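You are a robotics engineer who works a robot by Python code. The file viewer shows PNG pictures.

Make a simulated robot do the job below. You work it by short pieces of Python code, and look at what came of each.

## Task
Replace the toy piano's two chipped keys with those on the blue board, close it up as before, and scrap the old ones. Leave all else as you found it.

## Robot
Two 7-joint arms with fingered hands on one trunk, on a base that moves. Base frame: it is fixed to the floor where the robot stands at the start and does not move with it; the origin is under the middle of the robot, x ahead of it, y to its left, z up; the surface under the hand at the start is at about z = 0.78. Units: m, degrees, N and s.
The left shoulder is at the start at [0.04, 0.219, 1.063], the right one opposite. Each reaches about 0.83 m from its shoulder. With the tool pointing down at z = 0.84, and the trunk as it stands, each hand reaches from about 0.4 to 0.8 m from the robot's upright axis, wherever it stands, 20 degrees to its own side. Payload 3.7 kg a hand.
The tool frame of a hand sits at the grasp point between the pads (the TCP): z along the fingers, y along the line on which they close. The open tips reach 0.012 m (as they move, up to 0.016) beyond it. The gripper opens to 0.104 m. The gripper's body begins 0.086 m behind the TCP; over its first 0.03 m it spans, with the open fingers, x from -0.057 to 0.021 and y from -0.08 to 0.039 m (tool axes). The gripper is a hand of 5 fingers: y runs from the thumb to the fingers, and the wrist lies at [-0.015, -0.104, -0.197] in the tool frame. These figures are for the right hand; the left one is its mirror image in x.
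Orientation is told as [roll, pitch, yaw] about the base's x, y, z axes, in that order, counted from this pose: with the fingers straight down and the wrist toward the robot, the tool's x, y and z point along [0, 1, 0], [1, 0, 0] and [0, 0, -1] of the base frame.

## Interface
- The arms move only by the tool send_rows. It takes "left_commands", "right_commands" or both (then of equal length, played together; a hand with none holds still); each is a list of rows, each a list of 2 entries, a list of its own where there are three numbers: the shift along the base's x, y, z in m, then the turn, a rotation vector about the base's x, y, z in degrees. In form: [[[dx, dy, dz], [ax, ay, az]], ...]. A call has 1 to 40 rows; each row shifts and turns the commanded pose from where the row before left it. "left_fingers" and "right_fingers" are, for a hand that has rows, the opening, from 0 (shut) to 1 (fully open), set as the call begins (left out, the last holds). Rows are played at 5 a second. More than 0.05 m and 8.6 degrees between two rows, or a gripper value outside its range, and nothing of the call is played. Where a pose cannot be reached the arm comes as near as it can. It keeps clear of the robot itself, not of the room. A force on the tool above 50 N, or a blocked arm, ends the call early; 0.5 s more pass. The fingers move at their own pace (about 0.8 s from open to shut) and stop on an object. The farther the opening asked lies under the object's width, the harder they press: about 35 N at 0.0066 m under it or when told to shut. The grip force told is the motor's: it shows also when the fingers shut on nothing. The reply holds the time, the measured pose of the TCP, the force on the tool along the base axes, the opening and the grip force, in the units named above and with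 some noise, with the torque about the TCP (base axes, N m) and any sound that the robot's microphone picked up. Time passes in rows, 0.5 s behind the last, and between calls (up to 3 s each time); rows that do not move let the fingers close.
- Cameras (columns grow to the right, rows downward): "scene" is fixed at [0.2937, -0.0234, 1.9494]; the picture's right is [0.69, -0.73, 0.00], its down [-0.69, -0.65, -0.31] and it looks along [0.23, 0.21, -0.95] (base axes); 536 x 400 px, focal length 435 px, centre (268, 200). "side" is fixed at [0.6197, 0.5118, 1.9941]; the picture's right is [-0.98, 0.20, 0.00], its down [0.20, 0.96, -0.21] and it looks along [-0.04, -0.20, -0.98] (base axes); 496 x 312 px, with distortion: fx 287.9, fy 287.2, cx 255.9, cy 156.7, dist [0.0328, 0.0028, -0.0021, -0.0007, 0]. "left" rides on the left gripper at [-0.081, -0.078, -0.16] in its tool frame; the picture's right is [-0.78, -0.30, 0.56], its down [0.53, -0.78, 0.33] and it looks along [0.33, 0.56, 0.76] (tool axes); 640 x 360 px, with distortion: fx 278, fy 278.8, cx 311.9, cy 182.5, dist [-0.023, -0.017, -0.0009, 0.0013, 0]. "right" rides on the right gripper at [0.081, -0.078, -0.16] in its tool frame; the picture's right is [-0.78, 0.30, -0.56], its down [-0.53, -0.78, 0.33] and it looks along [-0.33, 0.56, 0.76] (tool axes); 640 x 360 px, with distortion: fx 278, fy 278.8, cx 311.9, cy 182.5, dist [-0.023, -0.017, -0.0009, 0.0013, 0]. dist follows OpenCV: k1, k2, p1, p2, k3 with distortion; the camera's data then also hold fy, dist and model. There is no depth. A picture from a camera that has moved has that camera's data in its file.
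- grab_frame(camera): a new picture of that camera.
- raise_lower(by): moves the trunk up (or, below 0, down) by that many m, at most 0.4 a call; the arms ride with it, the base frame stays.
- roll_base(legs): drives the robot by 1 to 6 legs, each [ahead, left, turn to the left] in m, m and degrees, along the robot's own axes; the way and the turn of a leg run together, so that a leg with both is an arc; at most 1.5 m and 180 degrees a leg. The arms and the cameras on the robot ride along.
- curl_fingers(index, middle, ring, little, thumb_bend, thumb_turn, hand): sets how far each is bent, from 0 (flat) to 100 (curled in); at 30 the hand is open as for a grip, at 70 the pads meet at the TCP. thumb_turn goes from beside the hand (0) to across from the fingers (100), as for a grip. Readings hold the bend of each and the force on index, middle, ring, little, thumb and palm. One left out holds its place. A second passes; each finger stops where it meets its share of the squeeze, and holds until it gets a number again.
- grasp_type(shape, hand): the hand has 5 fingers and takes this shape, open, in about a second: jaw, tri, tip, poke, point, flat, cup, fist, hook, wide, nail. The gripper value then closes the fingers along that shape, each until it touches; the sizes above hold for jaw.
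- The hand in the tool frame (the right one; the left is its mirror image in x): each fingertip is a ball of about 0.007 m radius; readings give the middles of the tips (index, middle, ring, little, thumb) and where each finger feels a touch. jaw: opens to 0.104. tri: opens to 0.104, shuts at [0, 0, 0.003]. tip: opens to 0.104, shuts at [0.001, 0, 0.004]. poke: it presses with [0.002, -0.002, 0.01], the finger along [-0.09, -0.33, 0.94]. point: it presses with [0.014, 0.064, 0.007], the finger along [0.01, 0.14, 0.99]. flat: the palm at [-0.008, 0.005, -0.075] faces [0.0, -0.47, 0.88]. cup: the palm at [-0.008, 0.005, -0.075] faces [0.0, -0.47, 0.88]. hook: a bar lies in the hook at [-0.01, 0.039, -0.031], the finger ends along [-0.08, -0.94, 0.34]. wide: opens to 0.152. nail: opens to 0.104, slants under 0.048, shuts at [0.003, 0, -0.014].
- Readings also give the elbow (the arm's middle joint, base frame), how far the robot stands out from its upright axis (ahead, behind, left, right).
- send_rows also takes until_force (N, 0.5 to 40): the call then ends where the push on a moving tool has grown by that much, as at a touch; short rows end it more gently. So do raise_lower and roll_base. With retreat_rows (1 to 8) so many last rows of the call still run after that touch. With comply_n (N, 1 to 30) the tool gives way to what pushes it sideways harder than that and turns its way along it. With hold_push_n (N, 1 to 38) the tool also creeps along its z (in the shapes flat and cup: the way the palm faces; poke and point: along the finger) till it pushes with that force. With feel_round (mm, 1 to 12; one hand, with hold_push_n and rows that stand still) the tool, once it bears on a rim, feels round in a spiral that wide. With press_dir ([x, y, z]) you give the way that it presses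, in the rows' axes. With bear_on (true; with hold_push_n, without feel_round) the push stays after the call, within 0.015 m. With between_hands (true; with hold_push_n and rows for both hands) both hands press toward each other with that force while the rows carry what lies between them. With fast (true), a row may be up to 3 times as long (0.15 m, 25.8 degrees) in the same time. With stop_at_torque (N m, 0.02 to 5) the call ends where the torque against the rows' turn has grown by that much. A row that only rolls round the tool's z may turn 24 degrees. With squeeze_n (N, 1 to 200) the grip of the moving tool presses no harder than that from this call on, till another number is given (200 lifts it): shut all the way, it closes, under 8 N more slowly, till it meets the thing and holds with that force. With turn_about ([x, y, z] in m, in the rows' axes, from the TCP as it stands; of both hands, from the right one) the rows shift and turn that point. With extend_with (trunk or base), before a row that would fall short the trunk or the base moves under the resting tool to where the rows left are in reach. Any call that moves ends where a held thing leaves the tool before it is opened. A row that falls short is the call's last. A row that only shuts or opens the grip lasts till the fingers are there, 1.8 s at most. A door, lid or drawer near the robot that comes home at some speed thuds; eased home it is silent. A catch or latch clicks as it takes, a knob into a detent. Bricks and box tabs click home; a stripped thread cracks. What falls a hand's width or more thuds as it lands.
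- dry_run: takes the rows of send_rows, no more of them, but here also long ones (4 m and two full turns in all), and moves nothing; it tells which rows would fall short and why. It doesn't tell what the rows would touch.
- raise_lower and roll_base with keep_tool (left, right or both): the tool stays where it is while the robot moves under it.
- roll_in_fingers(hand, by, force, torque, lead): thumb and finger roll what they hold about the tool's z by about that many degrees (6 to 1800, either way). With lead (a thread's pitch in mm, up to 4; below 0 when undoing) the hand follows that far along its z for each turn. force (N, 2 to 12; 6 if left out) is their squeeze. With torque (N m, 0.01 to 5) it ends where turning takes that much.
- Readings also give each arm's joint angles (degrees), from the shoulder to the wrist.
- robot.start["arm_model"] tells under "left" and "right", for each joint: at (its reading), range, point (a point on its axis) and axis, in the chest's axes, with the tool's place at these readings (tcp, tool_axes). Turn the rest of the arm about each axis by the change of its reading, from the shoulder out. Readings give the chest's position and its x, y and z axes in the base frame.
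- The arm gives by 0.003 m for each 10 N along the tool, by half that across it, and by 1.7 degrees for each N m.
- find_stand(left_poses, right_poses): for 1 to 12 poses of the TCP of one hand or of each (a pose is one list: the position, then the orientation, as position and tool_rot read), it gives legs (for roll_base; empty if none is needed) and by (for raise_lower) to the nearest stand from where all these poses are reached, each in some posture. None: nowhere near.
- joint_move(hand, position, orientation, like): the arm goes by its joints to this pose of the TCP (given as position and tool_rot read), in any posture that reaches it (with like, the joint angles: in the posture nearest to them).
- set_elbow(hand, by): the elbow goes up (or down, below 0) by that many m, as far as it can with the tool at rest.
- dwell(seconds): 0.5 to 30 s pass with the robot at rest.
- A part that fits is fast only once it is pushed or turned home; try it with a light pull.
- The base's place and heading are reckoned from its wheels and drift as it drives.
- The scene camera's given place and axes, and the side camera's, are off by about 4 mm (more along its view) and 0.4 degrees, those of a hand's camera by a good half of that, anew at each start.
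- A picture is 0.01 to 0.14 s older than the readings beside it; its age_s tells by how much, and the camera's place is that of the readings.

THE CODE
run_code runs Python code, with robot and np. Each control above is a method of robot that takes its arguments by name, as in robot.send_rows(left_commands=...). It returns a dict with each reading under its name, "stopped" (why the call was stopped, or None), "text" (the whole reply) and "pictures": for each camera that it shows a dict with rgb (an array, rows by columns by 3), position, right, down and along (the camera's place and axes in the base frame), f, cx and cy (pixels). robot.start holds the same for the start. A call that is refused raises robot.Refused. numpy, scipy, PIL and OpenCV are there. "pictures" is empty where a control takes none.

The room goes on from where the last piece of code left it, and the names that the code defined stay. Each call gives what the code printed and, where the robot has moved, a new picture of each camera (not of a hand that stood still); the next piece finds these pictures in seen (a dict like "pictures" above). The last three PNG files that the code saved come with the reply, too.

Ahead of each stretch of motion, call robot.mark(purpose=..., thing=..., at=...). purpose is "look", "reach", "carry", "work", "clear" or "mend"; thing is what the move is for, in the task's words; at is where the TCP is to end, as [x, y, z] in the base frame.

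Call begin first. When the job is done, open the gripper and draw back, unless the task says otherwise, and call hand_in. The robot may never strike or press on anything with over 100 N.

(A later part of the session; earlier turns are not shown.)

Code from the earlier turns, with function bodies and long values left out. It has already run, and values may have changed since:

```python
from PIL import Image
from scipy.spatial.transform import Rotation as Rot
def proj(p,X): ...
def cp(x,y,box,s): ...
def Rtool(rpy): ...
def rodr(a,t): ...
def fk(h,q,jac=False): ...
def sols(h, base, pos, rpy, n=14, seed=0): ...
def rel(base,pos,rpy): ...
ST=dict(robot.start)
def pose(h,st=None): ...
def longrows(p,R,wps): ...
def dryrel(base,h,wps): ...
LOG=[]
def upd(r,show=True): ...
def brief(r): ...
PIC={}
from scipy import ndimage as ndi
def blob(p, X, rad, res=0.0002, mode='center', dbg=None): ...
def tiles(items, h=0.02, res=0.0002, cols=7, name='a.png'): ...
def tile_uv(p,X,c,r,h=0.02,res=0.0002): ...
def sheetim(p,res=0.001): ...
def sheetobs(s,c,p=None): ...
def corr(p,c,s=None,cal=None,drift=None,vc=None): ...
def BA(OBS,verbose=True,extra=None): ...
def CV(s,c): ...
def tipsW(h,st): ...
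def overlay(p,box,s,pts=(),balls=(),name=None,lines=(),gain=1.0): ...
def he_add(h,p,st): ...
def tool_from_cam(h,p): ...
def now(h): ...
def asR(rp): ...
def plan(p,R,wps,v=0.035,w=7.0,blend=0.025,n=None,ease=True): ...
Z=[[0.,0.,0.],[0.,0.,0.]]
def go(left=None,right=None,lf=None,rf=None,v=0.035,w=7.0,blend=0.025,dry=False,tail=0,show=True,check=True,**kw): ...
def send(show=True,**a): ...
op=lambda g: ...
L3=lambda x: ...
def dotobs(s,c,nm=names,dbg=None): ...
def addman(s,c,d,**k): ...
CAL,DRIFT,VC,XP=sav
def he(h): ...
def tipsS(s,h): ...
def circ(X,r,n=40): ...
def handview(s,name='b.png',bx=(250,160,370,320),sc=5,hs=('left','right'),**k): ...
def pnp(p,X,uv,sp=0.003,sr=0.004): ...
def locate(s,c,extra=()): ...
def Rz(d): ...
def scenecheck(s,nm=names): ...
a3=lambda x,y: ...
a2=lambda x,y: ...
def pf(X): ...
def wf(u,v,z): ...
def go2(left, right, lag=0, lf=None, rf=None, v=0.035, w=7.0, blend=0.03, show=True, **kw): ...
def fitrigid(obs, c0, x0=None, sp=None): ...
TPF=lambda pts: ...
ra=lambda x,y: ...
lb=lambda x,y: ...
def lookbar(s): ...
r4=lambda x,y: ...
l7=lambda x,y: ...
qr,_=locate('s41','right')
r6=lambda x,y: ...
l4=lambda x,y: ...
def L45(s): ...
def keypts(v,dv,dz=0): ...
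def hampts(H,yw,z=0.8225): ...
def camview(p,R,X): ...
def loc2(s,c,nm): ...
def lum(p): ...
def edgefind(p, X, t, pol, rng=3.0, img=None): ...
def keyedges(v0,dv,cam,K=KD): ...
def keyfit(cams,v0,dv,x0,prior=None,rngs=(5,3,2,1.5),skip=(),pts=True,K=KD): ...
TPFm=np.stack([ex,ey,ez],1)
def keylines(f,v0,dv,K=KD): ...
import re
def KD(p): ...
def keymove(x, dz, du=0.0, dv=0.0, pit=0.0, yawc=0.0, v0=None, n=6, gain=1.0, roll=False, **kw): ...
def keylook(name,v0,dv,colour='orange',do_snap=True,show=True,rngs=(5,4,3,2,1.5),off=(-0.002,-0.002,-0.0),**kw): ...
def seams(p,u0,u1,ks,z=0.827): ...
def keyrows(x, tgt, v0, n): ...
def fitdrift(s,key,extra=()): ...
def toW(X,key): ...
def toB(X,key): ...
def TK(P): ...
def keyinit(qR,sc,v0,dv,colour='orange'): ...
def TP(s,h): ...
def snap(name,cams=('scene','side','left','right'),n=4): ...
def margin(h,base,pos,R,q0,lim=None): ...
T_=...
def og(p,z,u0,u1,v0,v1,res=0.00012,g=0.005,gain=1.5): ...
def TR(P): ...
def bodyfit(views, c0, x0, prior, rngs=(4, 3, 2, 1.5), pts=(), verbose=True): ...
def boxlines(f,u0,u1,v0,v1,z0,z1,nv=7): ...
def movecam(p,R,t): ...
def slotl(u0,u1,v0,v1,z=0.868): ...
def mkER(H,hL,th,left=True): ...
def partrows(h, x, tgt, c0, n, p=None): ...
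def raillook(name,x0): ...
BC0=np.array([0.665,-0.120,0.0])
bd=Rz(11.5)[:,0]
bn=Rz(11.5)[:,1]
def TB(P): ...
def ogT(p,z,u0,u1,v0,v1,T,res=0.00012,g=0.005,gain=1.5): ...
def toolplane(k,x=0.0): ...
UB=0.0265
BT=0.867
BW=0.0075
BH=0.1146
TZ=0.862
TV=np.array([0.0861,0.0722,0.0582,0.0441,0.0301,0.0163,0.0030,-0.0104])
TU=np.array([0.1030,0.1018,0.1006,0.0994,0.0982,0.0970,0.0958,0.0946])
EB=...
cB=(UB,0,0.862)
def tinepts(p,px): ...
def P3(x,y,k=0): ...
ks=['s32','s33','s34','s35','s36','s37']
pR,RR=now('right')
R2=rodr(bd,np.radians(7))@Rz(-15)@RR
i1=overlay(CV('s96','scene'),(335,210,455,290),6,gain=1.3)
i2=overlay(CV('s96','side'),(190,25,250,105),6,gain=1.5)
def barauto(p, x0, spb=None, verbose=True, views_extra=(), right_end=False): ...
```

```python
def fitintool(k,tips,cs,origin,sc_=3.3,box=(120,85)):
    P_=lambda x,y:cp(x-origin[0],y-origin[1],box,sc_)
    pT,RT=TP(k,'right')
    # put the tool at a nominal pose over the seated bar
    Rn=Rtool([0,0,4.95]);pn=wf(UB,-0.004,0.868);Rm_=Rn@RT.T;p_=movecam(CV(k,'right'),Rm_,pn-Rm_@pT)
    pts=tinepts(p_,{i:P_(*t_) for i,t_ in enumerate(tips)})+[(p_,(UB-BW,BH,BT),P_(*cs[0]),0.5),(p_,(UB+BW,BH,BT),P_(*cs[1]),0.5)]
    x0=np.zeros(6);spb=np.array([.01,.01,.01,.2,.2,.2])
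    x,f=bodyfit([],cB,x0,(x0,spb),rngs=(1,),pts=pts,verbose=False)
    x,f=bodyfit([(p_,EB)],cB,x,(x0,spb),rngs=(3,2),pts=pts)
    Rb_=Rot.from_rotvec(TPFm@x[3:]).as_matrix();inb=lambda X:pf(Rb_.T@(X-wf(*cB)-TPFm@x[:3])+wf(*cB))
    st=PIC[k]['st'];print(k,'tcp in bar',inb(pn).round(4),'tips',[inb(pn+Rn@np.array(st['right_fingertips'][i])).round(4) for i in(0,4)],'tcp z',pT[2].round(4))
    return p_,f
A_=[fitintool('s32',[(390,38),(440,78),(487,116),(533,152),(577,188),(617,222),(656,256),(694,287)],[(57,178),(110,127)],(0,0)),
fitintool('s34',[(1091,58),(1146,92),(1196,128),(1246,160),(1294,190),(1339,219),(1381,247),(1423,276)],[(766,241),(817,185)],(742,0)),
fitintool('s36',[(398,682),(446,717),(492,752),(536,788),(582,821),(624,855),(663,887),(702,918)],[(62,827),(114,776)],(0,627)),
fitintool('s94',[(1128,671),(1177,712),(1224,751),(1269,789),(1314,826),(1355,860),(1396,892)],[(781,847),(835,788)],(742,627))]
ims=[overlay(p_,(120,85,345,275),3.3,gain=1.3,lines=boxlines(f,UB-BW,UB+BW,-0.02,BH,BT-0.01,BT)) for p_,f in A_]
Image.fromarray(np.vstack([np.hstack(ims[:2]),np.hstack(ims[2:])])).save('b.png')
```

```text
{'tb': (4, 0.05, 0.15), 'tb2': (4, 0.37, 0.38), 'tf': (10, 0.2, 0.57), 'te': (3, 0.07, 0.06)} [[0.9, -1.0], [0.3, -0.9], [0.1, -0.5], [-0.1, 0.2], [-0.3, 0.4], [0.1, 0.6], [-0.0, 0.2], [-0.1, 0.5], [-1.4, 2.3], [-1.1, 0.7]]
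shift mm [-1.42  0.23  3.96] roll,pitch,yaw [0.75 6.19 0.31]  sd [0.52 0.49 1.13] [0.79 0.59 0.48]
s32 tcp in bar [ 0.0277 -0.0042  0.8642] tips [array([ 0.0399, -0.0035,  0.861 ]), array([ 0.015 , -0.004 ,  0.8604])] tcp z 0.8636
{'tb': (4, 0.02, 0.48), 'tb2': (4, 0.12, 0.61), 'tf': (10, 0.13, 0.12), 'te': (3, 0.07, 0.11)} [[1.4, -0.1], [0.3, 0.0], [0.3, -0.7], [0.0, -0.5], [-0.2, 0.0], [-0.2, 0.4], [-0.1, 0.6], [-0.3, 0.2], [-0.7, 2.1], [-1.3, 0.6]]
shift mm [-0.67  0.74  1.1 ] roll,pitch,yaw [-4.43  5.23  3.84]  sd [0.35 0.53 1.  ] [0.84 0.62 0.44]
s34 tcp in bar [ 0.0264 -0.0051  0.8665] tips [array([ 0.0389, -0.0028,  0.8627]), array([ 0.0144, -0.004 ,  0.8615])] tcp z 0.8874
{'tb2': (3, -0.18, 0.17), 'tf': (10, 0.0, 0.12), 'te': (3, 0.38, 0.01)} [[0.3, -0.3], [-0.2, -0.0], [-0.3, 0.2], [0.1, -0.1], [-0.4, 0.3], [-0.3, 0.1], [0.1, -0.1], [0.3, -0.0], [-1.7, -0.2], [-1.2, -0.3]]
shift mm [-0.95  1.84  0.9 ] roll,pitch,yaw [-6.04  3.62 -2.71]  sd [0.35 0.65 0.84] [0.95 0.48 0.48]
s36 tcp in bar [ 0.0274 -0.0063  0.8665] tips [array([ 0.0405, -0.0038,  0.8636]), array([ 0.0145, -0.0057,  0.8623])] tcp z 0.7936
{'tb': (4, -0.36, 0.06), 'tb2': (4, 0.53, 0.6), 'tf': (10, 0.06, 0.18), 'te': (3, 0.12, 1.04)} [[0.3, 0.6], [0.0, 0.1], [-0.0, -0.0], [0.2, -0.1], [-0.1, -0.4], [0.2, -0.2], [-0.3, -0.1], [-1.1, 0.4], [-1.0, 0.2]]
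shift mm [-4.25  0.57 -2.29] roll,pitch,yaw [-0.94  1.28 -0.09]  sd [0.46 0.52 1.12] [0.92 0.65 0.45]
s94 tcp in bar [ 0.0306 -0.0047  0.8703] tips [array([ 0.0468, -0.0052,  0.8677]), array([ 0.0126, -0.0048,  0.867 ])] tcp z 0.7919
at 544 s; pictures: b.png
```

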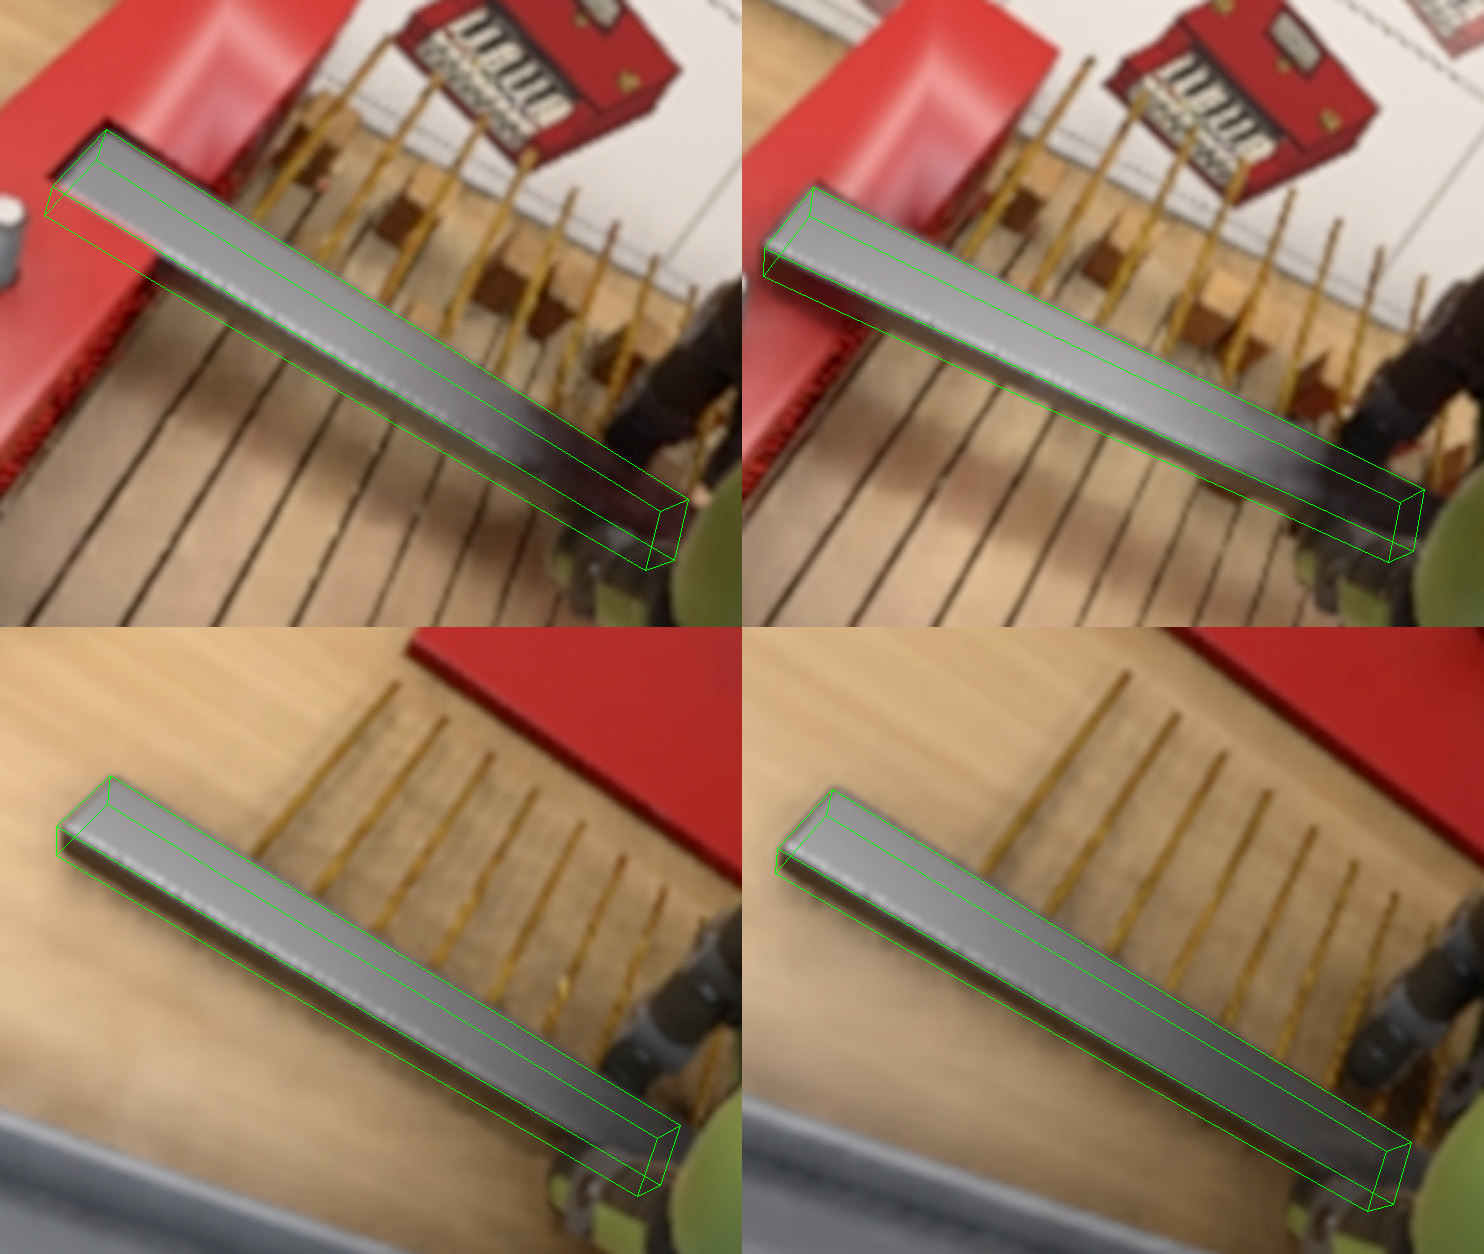

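```python
def barobs(k,box,sc_,tips,cs,cam='right'):
    p_=CV(k,cam);P_=lambda x,y:cp(x,y,box,sc_)
    return p_,tinepts(p_,{i:P_(*t_) for i,t_ in enumerate(tips) if t_ is not None})+[(p_,X,P_(*c_),0.5) for X,c_ in zip(((UB-BW,BH,BT),(UB+BW,BH,BT)),cs)]
def barinit(cen,yaw,z): return np.r_[TPFm.T@(np.array([cen[0],cen[1],z])-wf(*cB)),0,0,np.radians(yaw-4.95)]
p_,pts=barobs('s96',(110,80),4,[(203,262),(292,275),(374,287),(452,298),(525,309),(591,320),(653,331),(709,339)],[])
x0=barinit(BC0-0.043*bn,38.5,0.785);spb=np.array([.02,.02,.0004,.002,.01,.2])
x,f=bodyfit([],cB,x0,(x0,spb),rngs=(1,),pts=pts,verbose=False)
xb,fb=bodyfit([(p_,EB)],cB,x,(x0,spb),rngs=(4,3,2),pts=pts)
inTB=lambda X:np.array([(X-BC0)@bd,(X-BC0)@bn,X[2]]).round(4)
print('yaw',4.95+np.degrees(xb[5]),'L',inTB(fb((UB,BH,BT))),'R',inTB(fb((UB,-BH,BT))),'gap45',fb((UB,0.0232,BT)))
nutb=blob(CV('s96','scene'),[0.679,0.057,0.794],0.013,mode='brass');nutb2=blob(CV('s96','right'),[0.679,0.057,0.794],0.013,mode='brass');print(nutb[1:],nutb2[1:],inTB(nutb[2]))
overlay(p_,(90,80,430,330),3,lines=boxlines(fb,UB-BW,UB+BW,-BH,BH,BT-0.01,BT),gain=1.4,name='a.png')
g45=fb((UB,0.0232,BT));qr=np.array(ST['right_joint angles'])
for hd,cz in ((3.7,0.98),(3.7,1.06),(9,1.06),(14,1.06),(14,0.98)):
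    B_=(0.1172,0.1116,hd,cz);o=[]
    for yw in (25,32,38.5):
        m,q,e=margin('right',B_,g45,Rtool([0,0,yw]),qr);o.append((yw,round(float(m),1),'x' if e>1e-3 else '',int(q[6])))
    for nm,h,P_,R_,qq in T_[4:]:
        m,q,e=margin(h,B_,P_+[0.008,0,0],R_,qq);o.append((nm,round(float(m),1),'x' if e>1e-3 else ''))
    print(hd,cz,o)
for t in LOG:
    if 'fingers rolled' in t:
        g=lambda k:(re.search(k+r': (.*)',t) or [0,''])[1];print(g('clock'),g('fingers rolled'),g('left_position'),g('left_tool_rot'),g('left_joint angles'),g('right_position'),g('right_tool_rot'),g('right_joint angles'))
```

```text
{'tb': (4, -0.46, 0.16), 'tb2': (5, -0.52, 0.79), 'tf': (9, -0.62, 0.25), 'te': (3, 0.15, 0.15)} [[0.1, -0.6], [-0.2, -0.5], [-0.1, -0.3], [-0.2, -0.1], [-0.4, -0.1], [-0.3, -0.3], [-0.8, -0.7], [-0.6, -0.5]]
shift mm [  18.21 -412.84  -77.58] roll,pitch,yaw [-0.09  0.31 35.98]  sd [0.18 0.12 0.52] [0.13 0.44 0.12]
yaw 40.925878371439744 L [-0.0569  0.0581  0.7894] R [ 0.0557 -0.1415  0.7894] gap45 [ 0.6576 -0.1435  0.7894]
Traceback (most recent call last):
  File "code147", line 12, in <module>
    nutb=blob(CV('s96','scene'),[0.679,0.057,0.794],0.013,mode='brass');nutb2=blob(CV('s96','right'),[0.679,0.057,0.794],0.013,mode='brass');print(nutb[1:],nutb2[1:],inTB(nutb[2]))
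                                                                                                                                                            ~~~~~^^^^
TypeError: 'NoneType' object is not subscriptable
at 544 s; pictures: none, as the robot has not moved
```

```python
Image.fromarray(np.hstack([ogT(CV(s_,c_),0.794,0.02,0.07,0.145,0.195,TB,0.00012,0.005,1.2) for s_,c_ in(('s96','right'),('s91','right'),('s91','left'))]+[overlay(PIC['s96']['right'],(0,0,70,69),6.04)[:417]])).save('b.png')
overlay(p_,(90,80,430,330),3,lines=boxlines(fb,UB-BW,UB+BW,-BH,BH,BT-0.01,BT),gain=1.4,name='a.png')
g45=fb((UB,0.0232,BT));qr=np.array(ST['right_joint angles'])
for hd,cz in ((3.7,0.98),(3.7,1.06),(9,1.06),(14,1.06),(14,0.98)):
    B_=(0.1172,0.1116,hd,cz);o=[]
    for yw in (25,32,40):
        m,q,e=margin('right',B_,g45,Rtool([0,0,yw]),qr);o.append((yw,round(float(m),1),'x' if e>1e-3 else '',int(q[6])))
    for nm,h,P_,R_,qq in T_[4:]:
        m,q,e=margin(h,B_,P_+[0.008,0,0],R_,qq);o.append((nm,round(float(m),1),'x' if e>1e-3 else ''))
    print(hd,cz,o)
for t in LOG:
    if 'fingers rolled' in t:
        g=lambda k:(re.search(k+r': (.*)',t) or [0,''])[1];print(g('clock'),g('fingers rolled'),g('left_position'),g('left_tool_rot'),g('left_joint angles'),g('right_position'),g('right_tool_rot'),g('right_joint angles'))
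```

```text
3.7 0.98 [(25, 13.9, '', -158), (32, 0.3, '', -171), (40, -13.2, '', -185), ('Rlid pick', 2.0, 'x'), ('Rlid up', 2.0, 'x'), ('Rlid ins', 15.0, '')]
3.7 1.06 [(25, 15.0, '', -156), (32, 3.8, '', -168), (40, -14.4, '', -186), ('Rlid pick', 3.3, ''), ('Rlid up', 2.0, 'x'), ('Rlid ins', 15.0, '')]
9 1.06 [(25, 15.0, '', -154), (32, 6.5, '', -165), (40, -12.8, '', -184), ('Rlid pick', 9.3, ''), ('Rlid up', 5.5, ''), ('Rlid ins', 15.0, '')]
14 1.06 [(25, 15.0, '', -153), (32, 6.4, '', -165), (40, -12.1, '', -184), ('Rlid pick', 13.5, ''), ('Rlid up', 9.1, ''), ('Rlid ins', 15.0, '')]
14 0.98 [(25, 14.3, '', -157), (32, 1.6, '', -170), (40, -11.8, '', -183), ('Rlid pick', 10.2, ''), ('Rlid up', 3.9, ''), ('Rlid ins', 15.0, '')]
49.9 -360.0 [0.5847, 0.3582, 0.89] [0.2, -0.2, -14.6] [68.7, 60.4, -60.2, 119.5, 63.7, -74.8, 37.4] [0.6054, 0.1352, 0.8899] [-0.6, 0.1, 25.2] [117.3, 21.6, -118.1, 110.1, -110.4, 51.8, -102.2]
122.0 -920.0 [0.5847, 0.3582, 0.89] [0.2, -0.2, -14.6] [68.7, 60.4, -60.2, 119.5, 63.7, -74.8, 37.3] [0.6037, 0.1337, 0.893] [-1.2, 0.7, 45.9] [115.1, 26.4, -116.4, 107.3, -99.9, 41.9, -133.6]
153.3 -360.0 [0.5847, 0.3581, 0.89] [0.1, -0.2, -14.8] [68.7, 60.4, -60.2, 119.5, 63.7, -74.8, 37.3] [0.605, 0.1358, 0.899] [-1.4, 1.0, 45.9] [116.5, 25.9, -116.9, 106.9, -98.0, 41.8, -134.6]
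229.5 -840.0 [0.5838, 0.3584, 0.8939] [-0.1, -1.0, 105.5] [106.3, 27.8, -108.5, 91.8, 92.0, -115.1, 160.4] [0.6648, -0.011, 0.9015] [0.3, 0.3, 21.9] [120.5, 42.5, -124.0, 106.5, -101.3, 45.6, -127.5]
288.3 -720.0 [0.5834, 0.36, 0.9014] [0.1, -1.3, 106.3] [111.8, 25.9, -114.7, 90.9, 97.1, -111.9, 159.9] [0.6647, -0.011, 0.9011] [0.3, 0.3, 21.9] [120.8, 42.5, -123.8, 106.5, -100.7, 45.9, -127.9]
at 544 s; pictures: b.png, a.png
```

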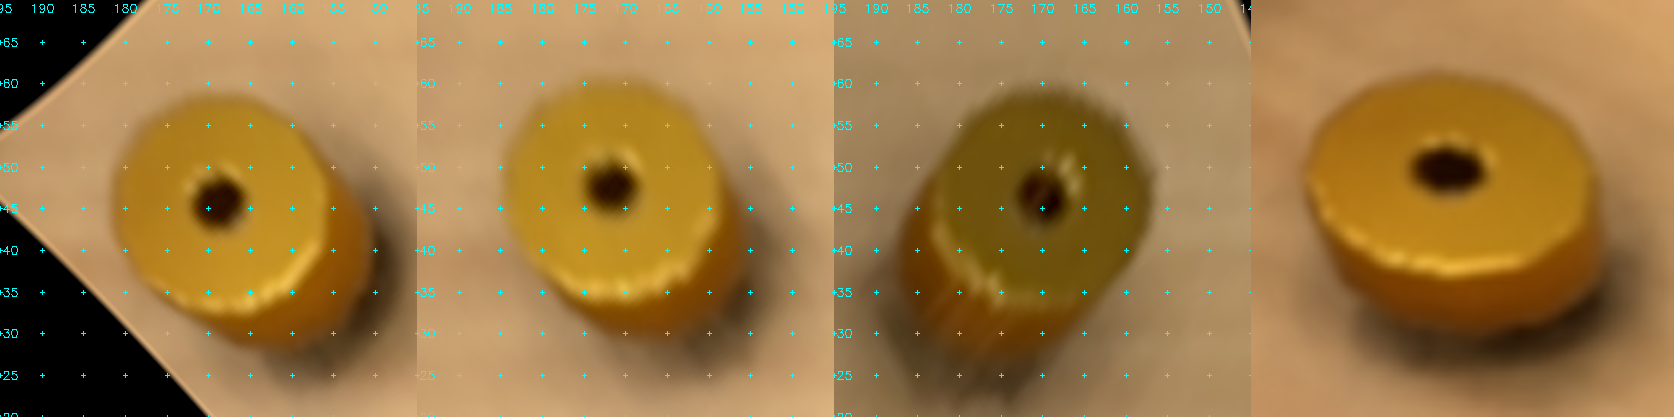

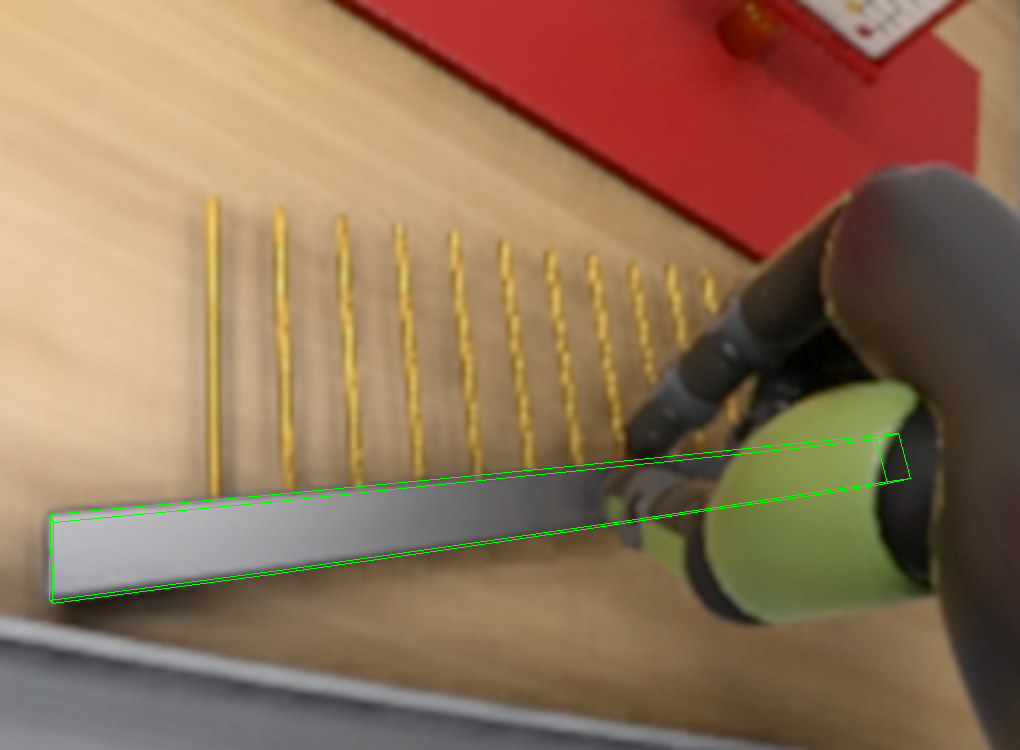

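```python
robot.mark(purpose='mend',thing='tine bar, slipped onto the table',at=[float(g45[0]),float(g45[1]),0.793])
r=upd(robot.raise_lower(by=0.08,keep_tool='both'),False);print(r['stopped'],ST['chest position'],ST['right_position'])
r=upd(robot.roll_base(legs=[[0.002,0.0,12.4]],keep_tool='both'))
print(ST['robot x, y, heading'])
CURF='t3';DRIFT['t3']=DRIFT['t2'].copy();snap('s97',n=6);fitdrift('s97','t3')
Image.fromarray(np.vstack([overlay(PIC[s_]['right'],(0,0,440,330),2) for s_ in('s96','s97')])).save('a.png')
```

```text
None [0.1189, 0.1094, 1.0607] [0.6783, -0.1582, 0.8096]
t 548.4 stopped: None
  left [0.5506, 0.4708, 0.9522] [0.2, 0.0, -35.1] F [0.4, 0.0, 0.1] T [-0.01, -0.02, -0.02] gap 0.0255 gf 0.1 ff [0.0, 0.1, 0.0, 0.0, 0.0, 0.1] 
     q [-44.1, 111.0, 49.9, 103.5, 114.9, -54.2, -16.4] el [0.1951, 0.6312, 1.144]
  right [0.6786, -0.1591, 0.8103] [1.2, 0.6, 7.9] F [-0.8, 0.3, -0.9] T [0.01, -0.03, 0.01] gap 0.0002 gf 19.6 ff [0.0, 0.0, 0.0, 0.0, 0.0, 0.0] 
     q [89.4, 69.3, -98.9, 104.7, -117.2, 51.8, -134.4] el [0.3504, -0.3744, 1.0576]
  > stops so far: 1
[0.1188, 0.1093, 7.1]
[('l', 'red'), ('l', 'orange'), ('l', 'yellow'), ('l', 'green'), ('l', 'teal'), ('l', 'blue'), ('l', 'purple'), ('l', 'sh0'), ('l', 'sh1'), ('l', 'sh6'), ('l', 'sh7'), ('l', 'sh11')] [-0.0007 -0.0007  0.0001] 0.007235247690290532 [-0.3 -0.3 -0.   0.3 -0.3  0.  -0.3  0.2 -0.2 -0.3  1.1  0.1  0.1 -0.3  0.3  0.1  0.2  0.2  0.2  0.2  0.2  0.2  0.  -0.1  0. ]
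at 548 s; pictures: scene, side, a.png
```

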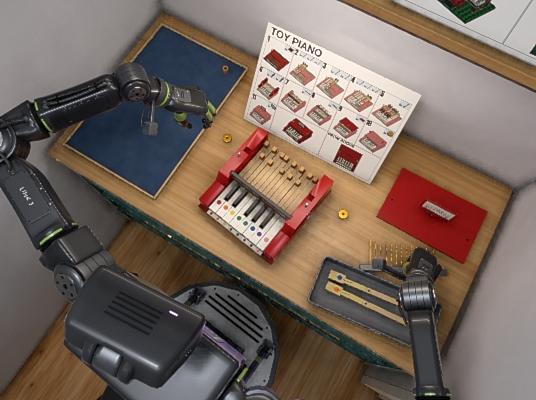

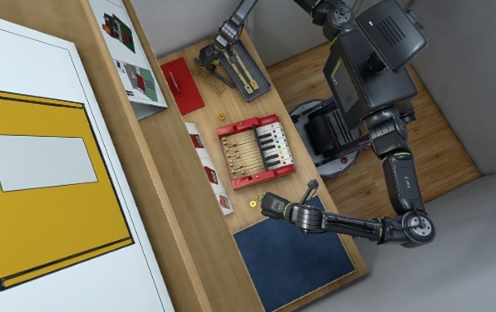

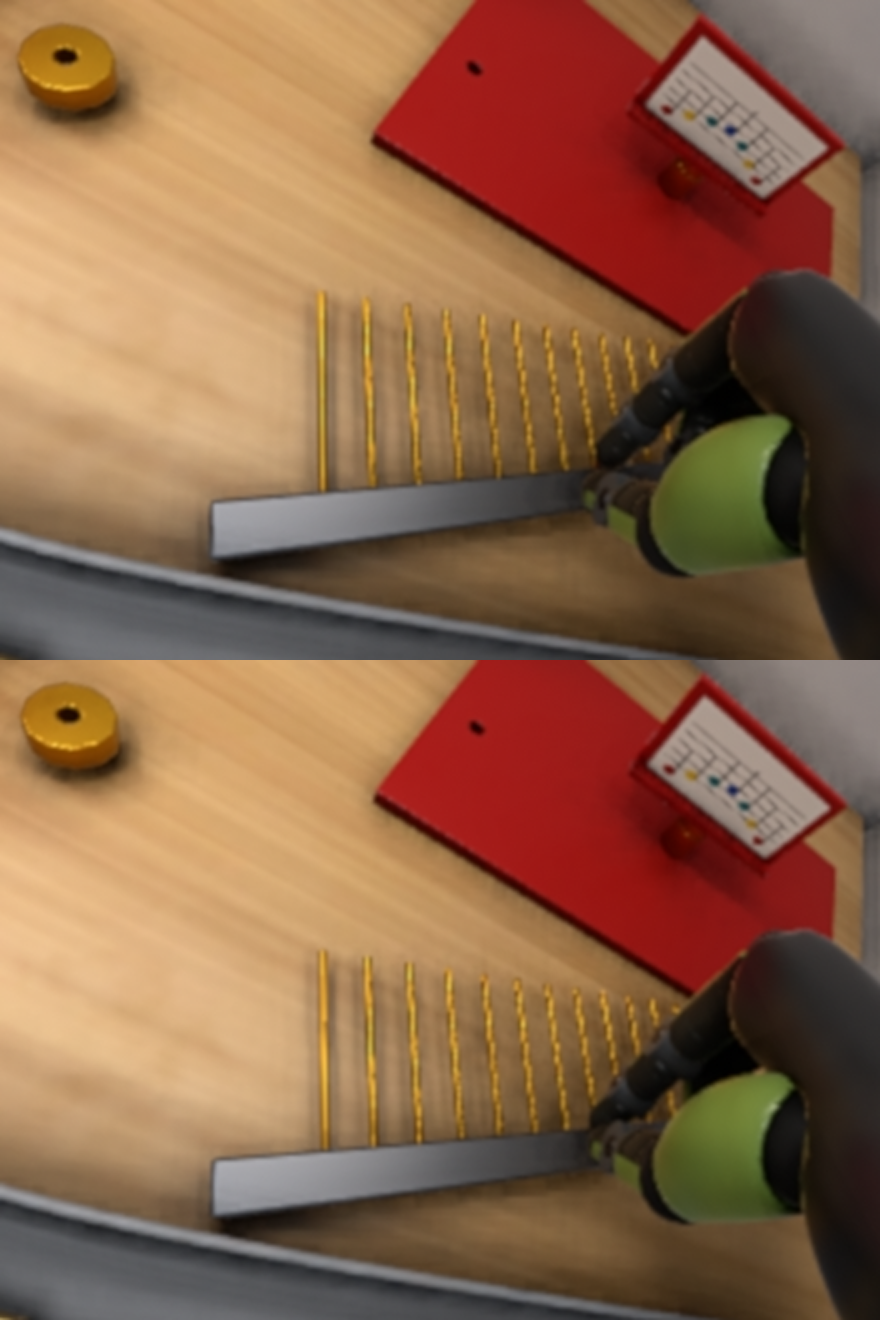

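```python
def barfit(k,x0,spb,tips=None,rngs=(5,4,3,2),extra=(),pic=None,verbose=True):
    # edges of the bar plus the tines (as ridges) in the right camera
    p=CV(k,'right') if pic is None else pic
    x,f=bodyfit([(p,EB)],cB,x0,(x0,spb),rngs=rngs[:2],verbose=False,pts=extra)
    im=p['rgb'].astype(np.float32);yel=(im[...,0]+im[...,1]-2*im[...,2])/(im.sum(2)+30)
    for it in range(3):
        pts=list(extra)
        for i in range(7):
            for u_ in (UB+0.016,UB+0.03,TU[i]-0.022,TU[i]-0.008):
                if i>=5 and u_<UB+0.035 or i==6 and u_<UB+0.05: continue
                X=(u_,TV[i],TZ);uv=proj(p,f(X))[0];d=proj(p,f((u_+0.002,TV[i],TZ)))[0]-uv;d/=np.linalg.norm(d);n=np.array([-d[1],d[0]]);s=np.arange(-5,5.01,0.1)
                pr=np.mean([ndi.map_coordinates(yel,[uv[1]+s*n[1]+k_*d[1],uv[0]+s*n[0]+k_*d[0]],order=1) for k_ in np.arange(-4,4.1,1)],0)
                pr-=np.linspace(pr[:8].mean(),pr[-8:].mean(),len(pr))
                if pr.max()<0.06 or pr.argmax() in(0,len(s)-1): continue
                w=np.clip(pr-0.5*pr.max(),0,None);lab,_=ndi.label(w>0);w[lab!=lab[pr.argmax()]]=0
                pts.append((p,X,uv+n*(w@s/w.sum()),np.array([0.5,0.5])+np.abs(d)*3))
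        x,f=bodyfit([(p,EB)],cB,x,(x0,spb),rngs=rngs[2:],pts=pts,verbose=False)
    r_=np.array([np.linalg.norm(proj(q[0],f(q[1]))[0]-q[2]) for q in pts])
    pT,RT=TP(k,'right');Rb_=Rot.from_rotvec(TPFm@x[3:]).as_matrix();inb=lambda X:pf(Rb_.T@(X-wf(*cB)-TPFm@x[:3])+wf(*cB))-[UB,0,BT]
    st=PIC[k]['st'];e_=Rot.from_rotvec(x[3:]).as_euler('xyz',degrees=True)
    if verbose: print(k,'n',len(pts),'res %.2f'%np.median(r_),'shift',(x[:3]*1e3).round(1),'rpy',e_.round(2),'| tcp',(inb(pT)*1e3).round(1),'index',(inb(pT+RT@np.array(st['right_fingertips'][0]))*1e3).round(1),'thumb',(inb(pT+RT@np.array(st['right_fingertips'][4]))*1e3).round(1))
    return x,f,p
def barshow(p,f,name='a.png',box=(90,60,430,330)):
    overlay(p,box,3,lines=boxlines(f,UB-BW,UB+BW,-BH,BH,BT-0.01,BT)[1::2]+[[f((TU[i]+0.001,TV[i],TZ)),f((TU[i]+0.005,TV[i],TZ))] for i in range(8)],gain=1.3,name=name)
sp_t=np.array([.004,.004,.0006,.002,.01,.03])
xb,fb,p_=barfit('s97',xb,sp_t)
ywb=4.95+np.degrees(xb[5]);ywt=29.0
ty=Rz(ywt)[:,0];gI=fb((UB+0.0125,0.0237,BT));g45=gI-0.0125*ty;g45[2]=0.8025
print(ywb,inTB(g45))
pR,RR=now('right')
go(right=[(toB(g45+[0,0,0.006],CURF),[0,0,ywt]),(toB(g45,CURF),[0,0,ywt]),(toB(g45-[0,0,0.01],CURF),[0,0,ywt])],dry=True,w=4)
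r=go(right=[(toB(g45+[0,0,0.007],CURF),[0,0,ywt]),(toB(g45,CURF),[0,0,ywt])],v=0.008,w=4,blend=0.005,rf=op(0.02))
snap('s98',n=6);xb,fb,p_=barfit('s98',xb,sp_t);barshow(p_,fb)
```

```text
s97 n 23 res 0.18 shift [  18.5 -412.5  -77.9] rpy [-0.29 -0.52 36.1 ] | tcp [ 2.8 -2.3 20.8] index [ 8.3 -2.4 16.9] thumb [-0.6 -2.9 19.1]
41.052952471888744 [-0.0131 -0.0184  0.8025]
8 every row is in reach
right fingertips at the last pose, as now bent (base frame): [[0.66, -0.134, 0.789], [0.66, -0.147, 0.852], [0.666, -0.162, 0.859], [0.67, -0.173, 0.863], [0.656, -0.141, 0.791]]
t 550.6 stopped: None
  left [0.5518, 0.469, 0.9512] [0.2, 0.0, -35.1] F [0.2, -0.7, 0.8] T [-0.01, -0.01, -0.01] gap 0.0255 gf 0.0 ff [0.0, 0.0, 0.0, 0.0, 0.0, 0.0] 
     q [-44.1, 111.0, 49.9, 103.5, 114.9, -54.2, -16.4] el [0.1951, 0.6312, 1.144]
  right [0.6575, -0.1393, 0.8024] [0.1, 0.2, 28.9] F [-0.5, 0.2, -0.5] T [-0.01, 0.01, -0.02] gap 0.0222 gf 0.0 ff [0.0, 0.1, 0.0, 0.0, 0.0, 0.0] 
     q [87.9, 71.2, -98.8, 105.3, -104.5, 44.0, -161.8] el [0.3438, -0.3799, 1.0516]
  > right joints allow a turn about the tool's z of: [340.0, 0.0]
  > stops so far: 1
s98 n 23 res 0.22 shift [  18.6 -412.4  -77.8] rpy [-0.44 -0.89 36.35] | tcp [-0.6 27.  13. ] index [16.3 24.   8.8] thumb [-18.3  30.7  10.9]
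at 551 s; pictures: scene, right, side, a.png
```

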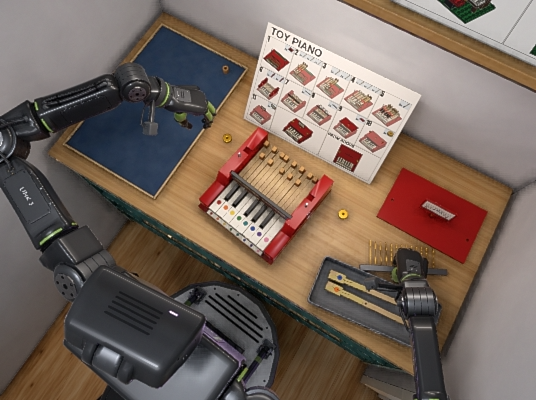

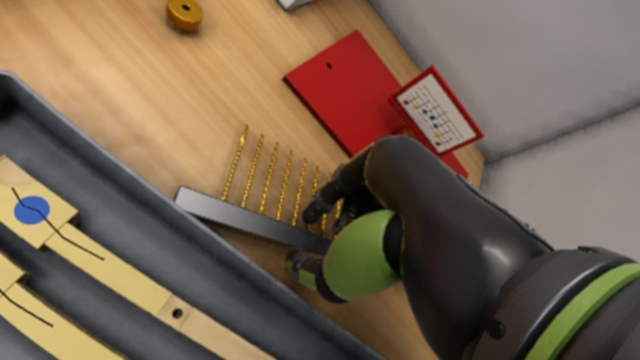

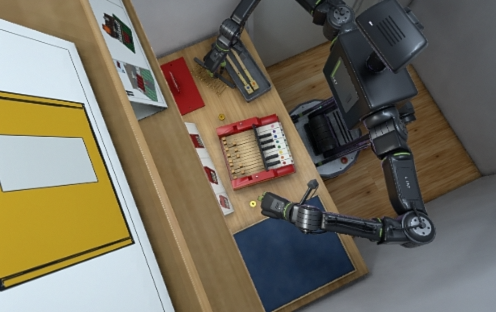

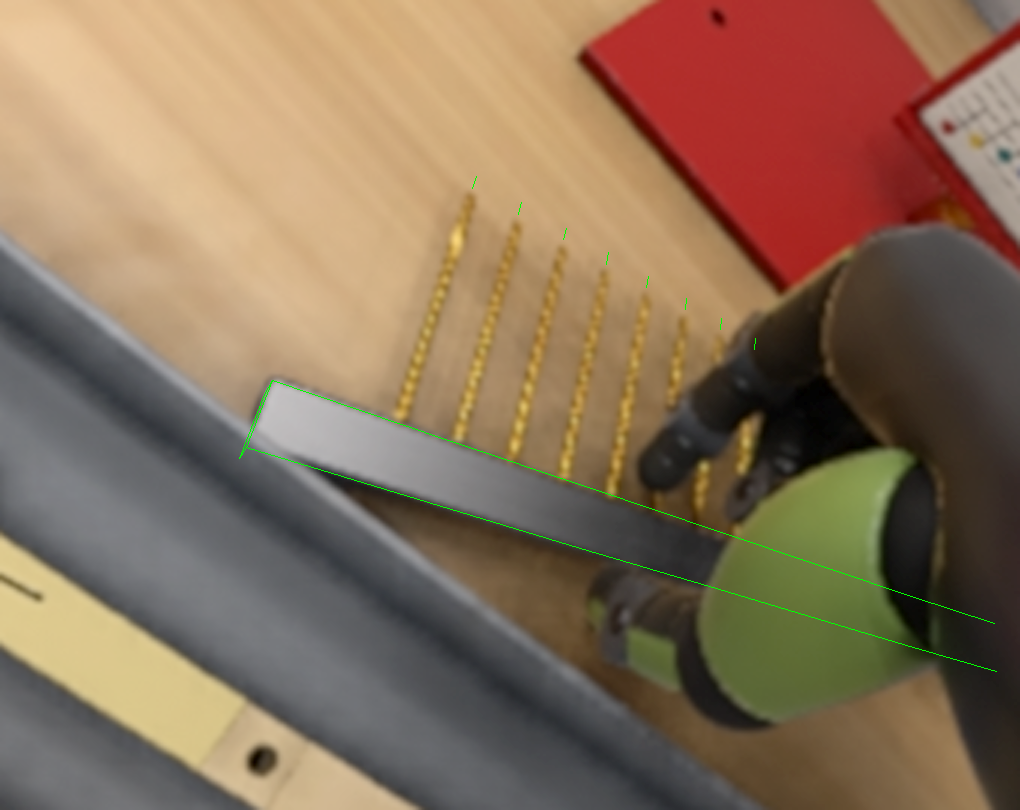

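```python
bu=Rz(ywb)[:,0];bv=Rz(ywb)[:,1]
rows=[[L3(0.0006*bu-0.0003*bv+[0,0,-0.0025]),[0,0,0]]]*2+[[[0,0,-0.002],[0,0,0]],[[0,0,-0.0014],[0,0,0]],[[0,0,-0.001],[0,0,0]]]
r=send(right_commands=rows,until_force=3,show=False)
print(r['stopped'],ST['right_position'],ST['right_contact_force'],ST['right_finger forces'],ST.get('right_touch') if 'right_touch' in r else None)
snap('s99',('right',),n=6);xb,fb,p_=barfit('s99',xb,sp_t);barshow(p_,fb)
```

```text
None [0.6581, -0.1379, 0.7929] [-0.8, -0.8, 2.2] [1.6, 0.0, 0.1, 0.0, 1.6, 0.1] [[0.0016, 0.0107, 0.0062], None, None, None, [0.0012, -0.01, 0.0029]]
s99 n 23 res 0.17 shift [  18.9 -412.4  -78.5] rpy [-0.26 -0.27 36.21] | tcp [ 0.2 26.7  4.6] index [13.3 24.9  1.8] thumb [-14.8  29.9   2.1]
at 553 s; pictures: scene, right, side, a.png
```

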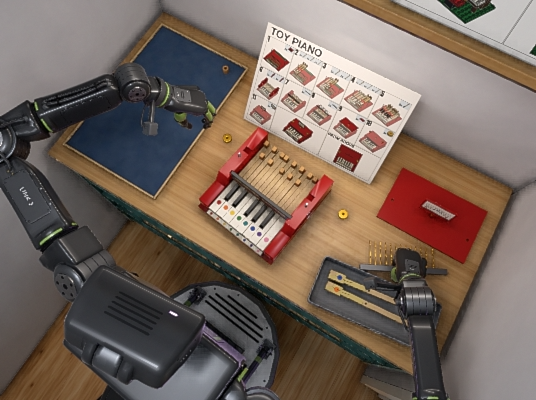

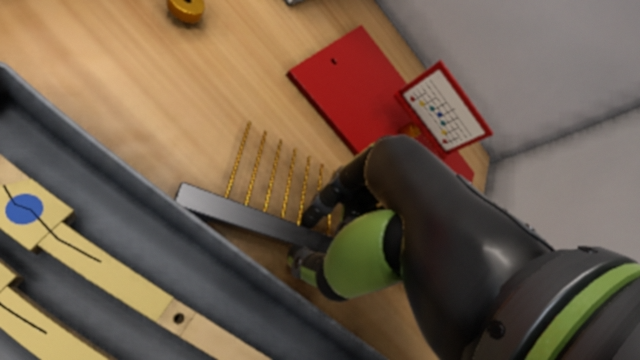

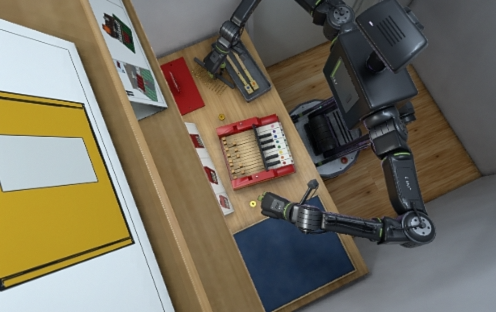

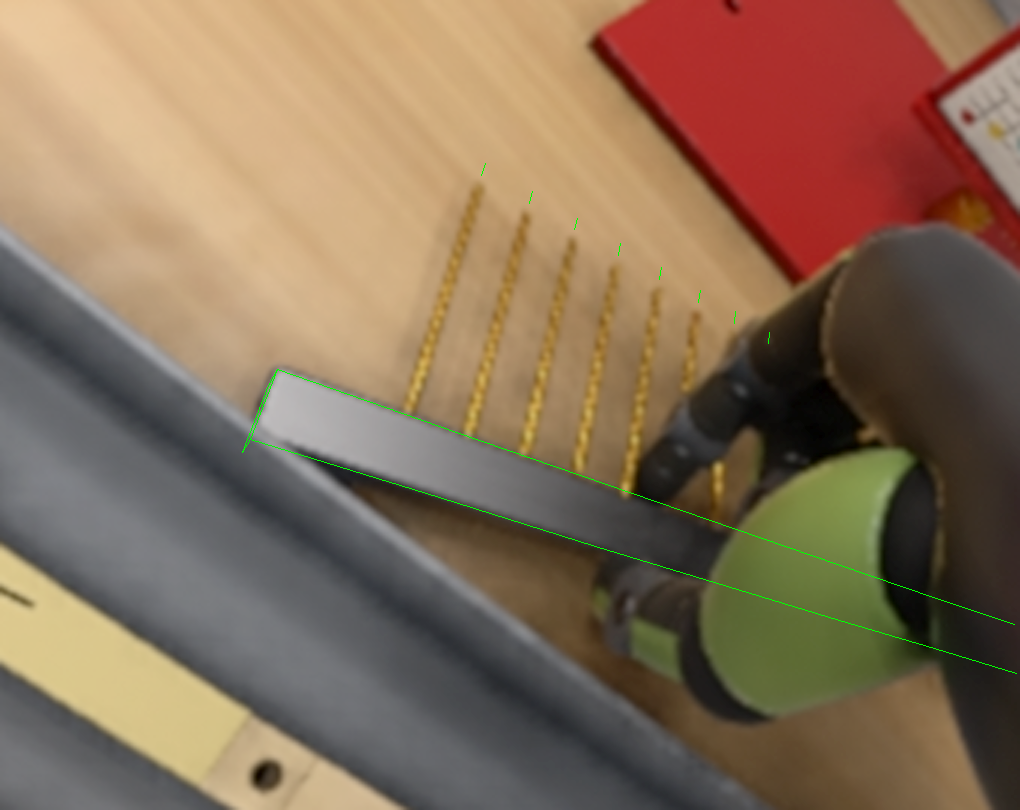

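```python
print('\n'.join(l for l in LOG[-1].split('\n') if l.startswith('right')))
print('\n'.join(l for l in LOG[-2].split('\n') if l.startswith('right_f') or l.startswith('right_b')))
print(TP('s99','right')[0])
Image.fromarray(np.hstack([overlay(PIC[s_]['right'],(265,180,355,300),5,gain=1.8) for s_ in('s98','s99','s36')])).save('a.png')
```

```text
right_position: [0.6581, -0.1379, 0.7929]
right_tool_rot: [0.1, 0.1, 28.8]
right_contact_force: [-0.8, -0.8, 2.2]
right_torque: [0.02, 0.01, -0.01]
right_finger_gap: 0.0184
right_gripper_force: 2.5
right_shape: tip
right_bend: [65.0, 98.0, 99.0, 100.0, 63.0, 100.0]
right_finger forces: [1.6, 0.0, 0.1, 0.0, 1.6, 0.1]
right_fingertips: [[0.001, 0.0132, 0.0028], [-0.0091, -0.0027, -0.0547], [-0.0249, -0.0058, -0.062], [-0.0366, -0.0066, -0.0676], [-0.0001, -0.0154, 0.0026]]
right_touch: [[0.0016, 0.0107, 0.0062], -, -, -, [0.0012, -0.01, 0.0029]]
right_joint angles: [86.8, 70.6, -99.1, 104.6, -105.5, 42.8, -161.3]
right_elbow: [0.3462, -0.3789, 1.0529]
right joints allow a turn about the tool's z of: [340.0, 0.0]
right_finger_gap: 0.0222
right_bend: [62.0, 93.0, 95.0, 96.0, 62.0, 100.0]
right_finger forces: [0.0, 0.1, 0.0, 0.0, 0.0, 0.0]
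right_fingertips: [[0.0006, 0.0172, 0.0039], [-0.0088, -0.0041, -0.0473], [-0.0252, -0.0073, -0.0562], [-0.0364, -0.0073, -0.0614], [-0.0002, -0.018, 0.0025]]
[ 0.6559 -0.1402  0.793 ]
at 553 s; pictures: a.png
```

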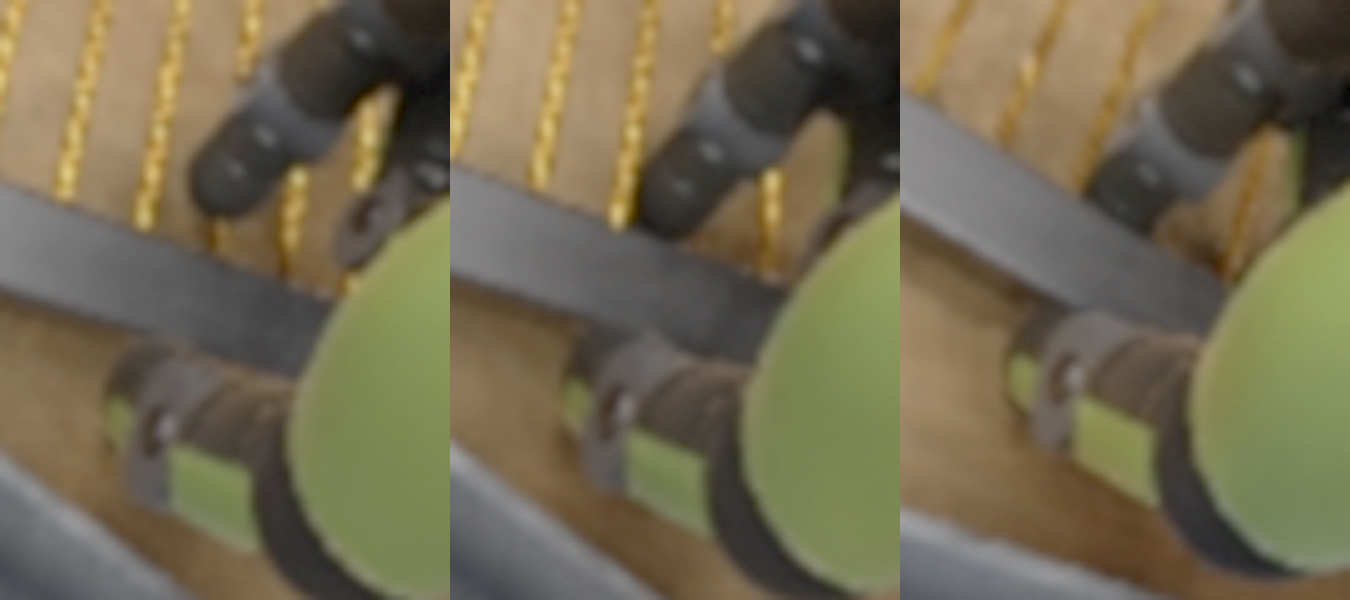

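```python
r=send(right_commands=[[[0,0,-0.001],[0,0,0]],Z],show=False)
print(ST['right_position'],ST['right_contact_force'],ST['right_finger forces'],ST['right_touch'],ST['right_fingertips'][0],ST['right_fingertips'][4])
r=send(right_commands=[Z]*3,right_fingers=0.0,squeeze_n=12,show=False)
print(ST['right_position'],ST['right_contact_force'],ST['right_finger_gap'],ST['right_finger forces'],ST['right_touch'],ST['right_fingertips'][0],ST['right_fingertips'][4])
snap('s100',('right',),n=4);xb,fb,p_=barfit('s100',xb,np.array([.004,.004,.0006,.002,.03,.1]),rngs=(8,6,4,3,2));barshow(p_,fb)
```

```text
[0.6576, -0.1369, 0.7912] [0.7, -2.5, 1.5] [1.7, 0.0, 0.0, 0.1, 1.1, 0.1] [[0.0053, 0.0132, 0.0073], None, None, None, [0.0022, -0.0123, 0.007]] [0.0003, 0.0148, 0.0028] [0.0006, -0.0153, 0.0026]
[0.6575, -0.1367, 0.7909] [0.2, -1.4, 2.0] 0.0157 [10.3, 0.0, 0.0, 0.0, 9.7, 0.0] [[0.0014, 0.01, 0.0037], None, None, None, [0.0016, -0.0087, 0.0028]] [0.001, 0.012, 0.0031] [0.0003, -0.014, 0.003]
s100 n 23 res 0.73 shift [  20.  -410.3  -78.8] rpy [ 0.26  1.54 35.98] | tcp [-0.3 26.6  3.9] index [11.7 25.   1.1] thumb [-13.8  29.8   0.5]
at 555 s; pictures: scene, side, a.png
```

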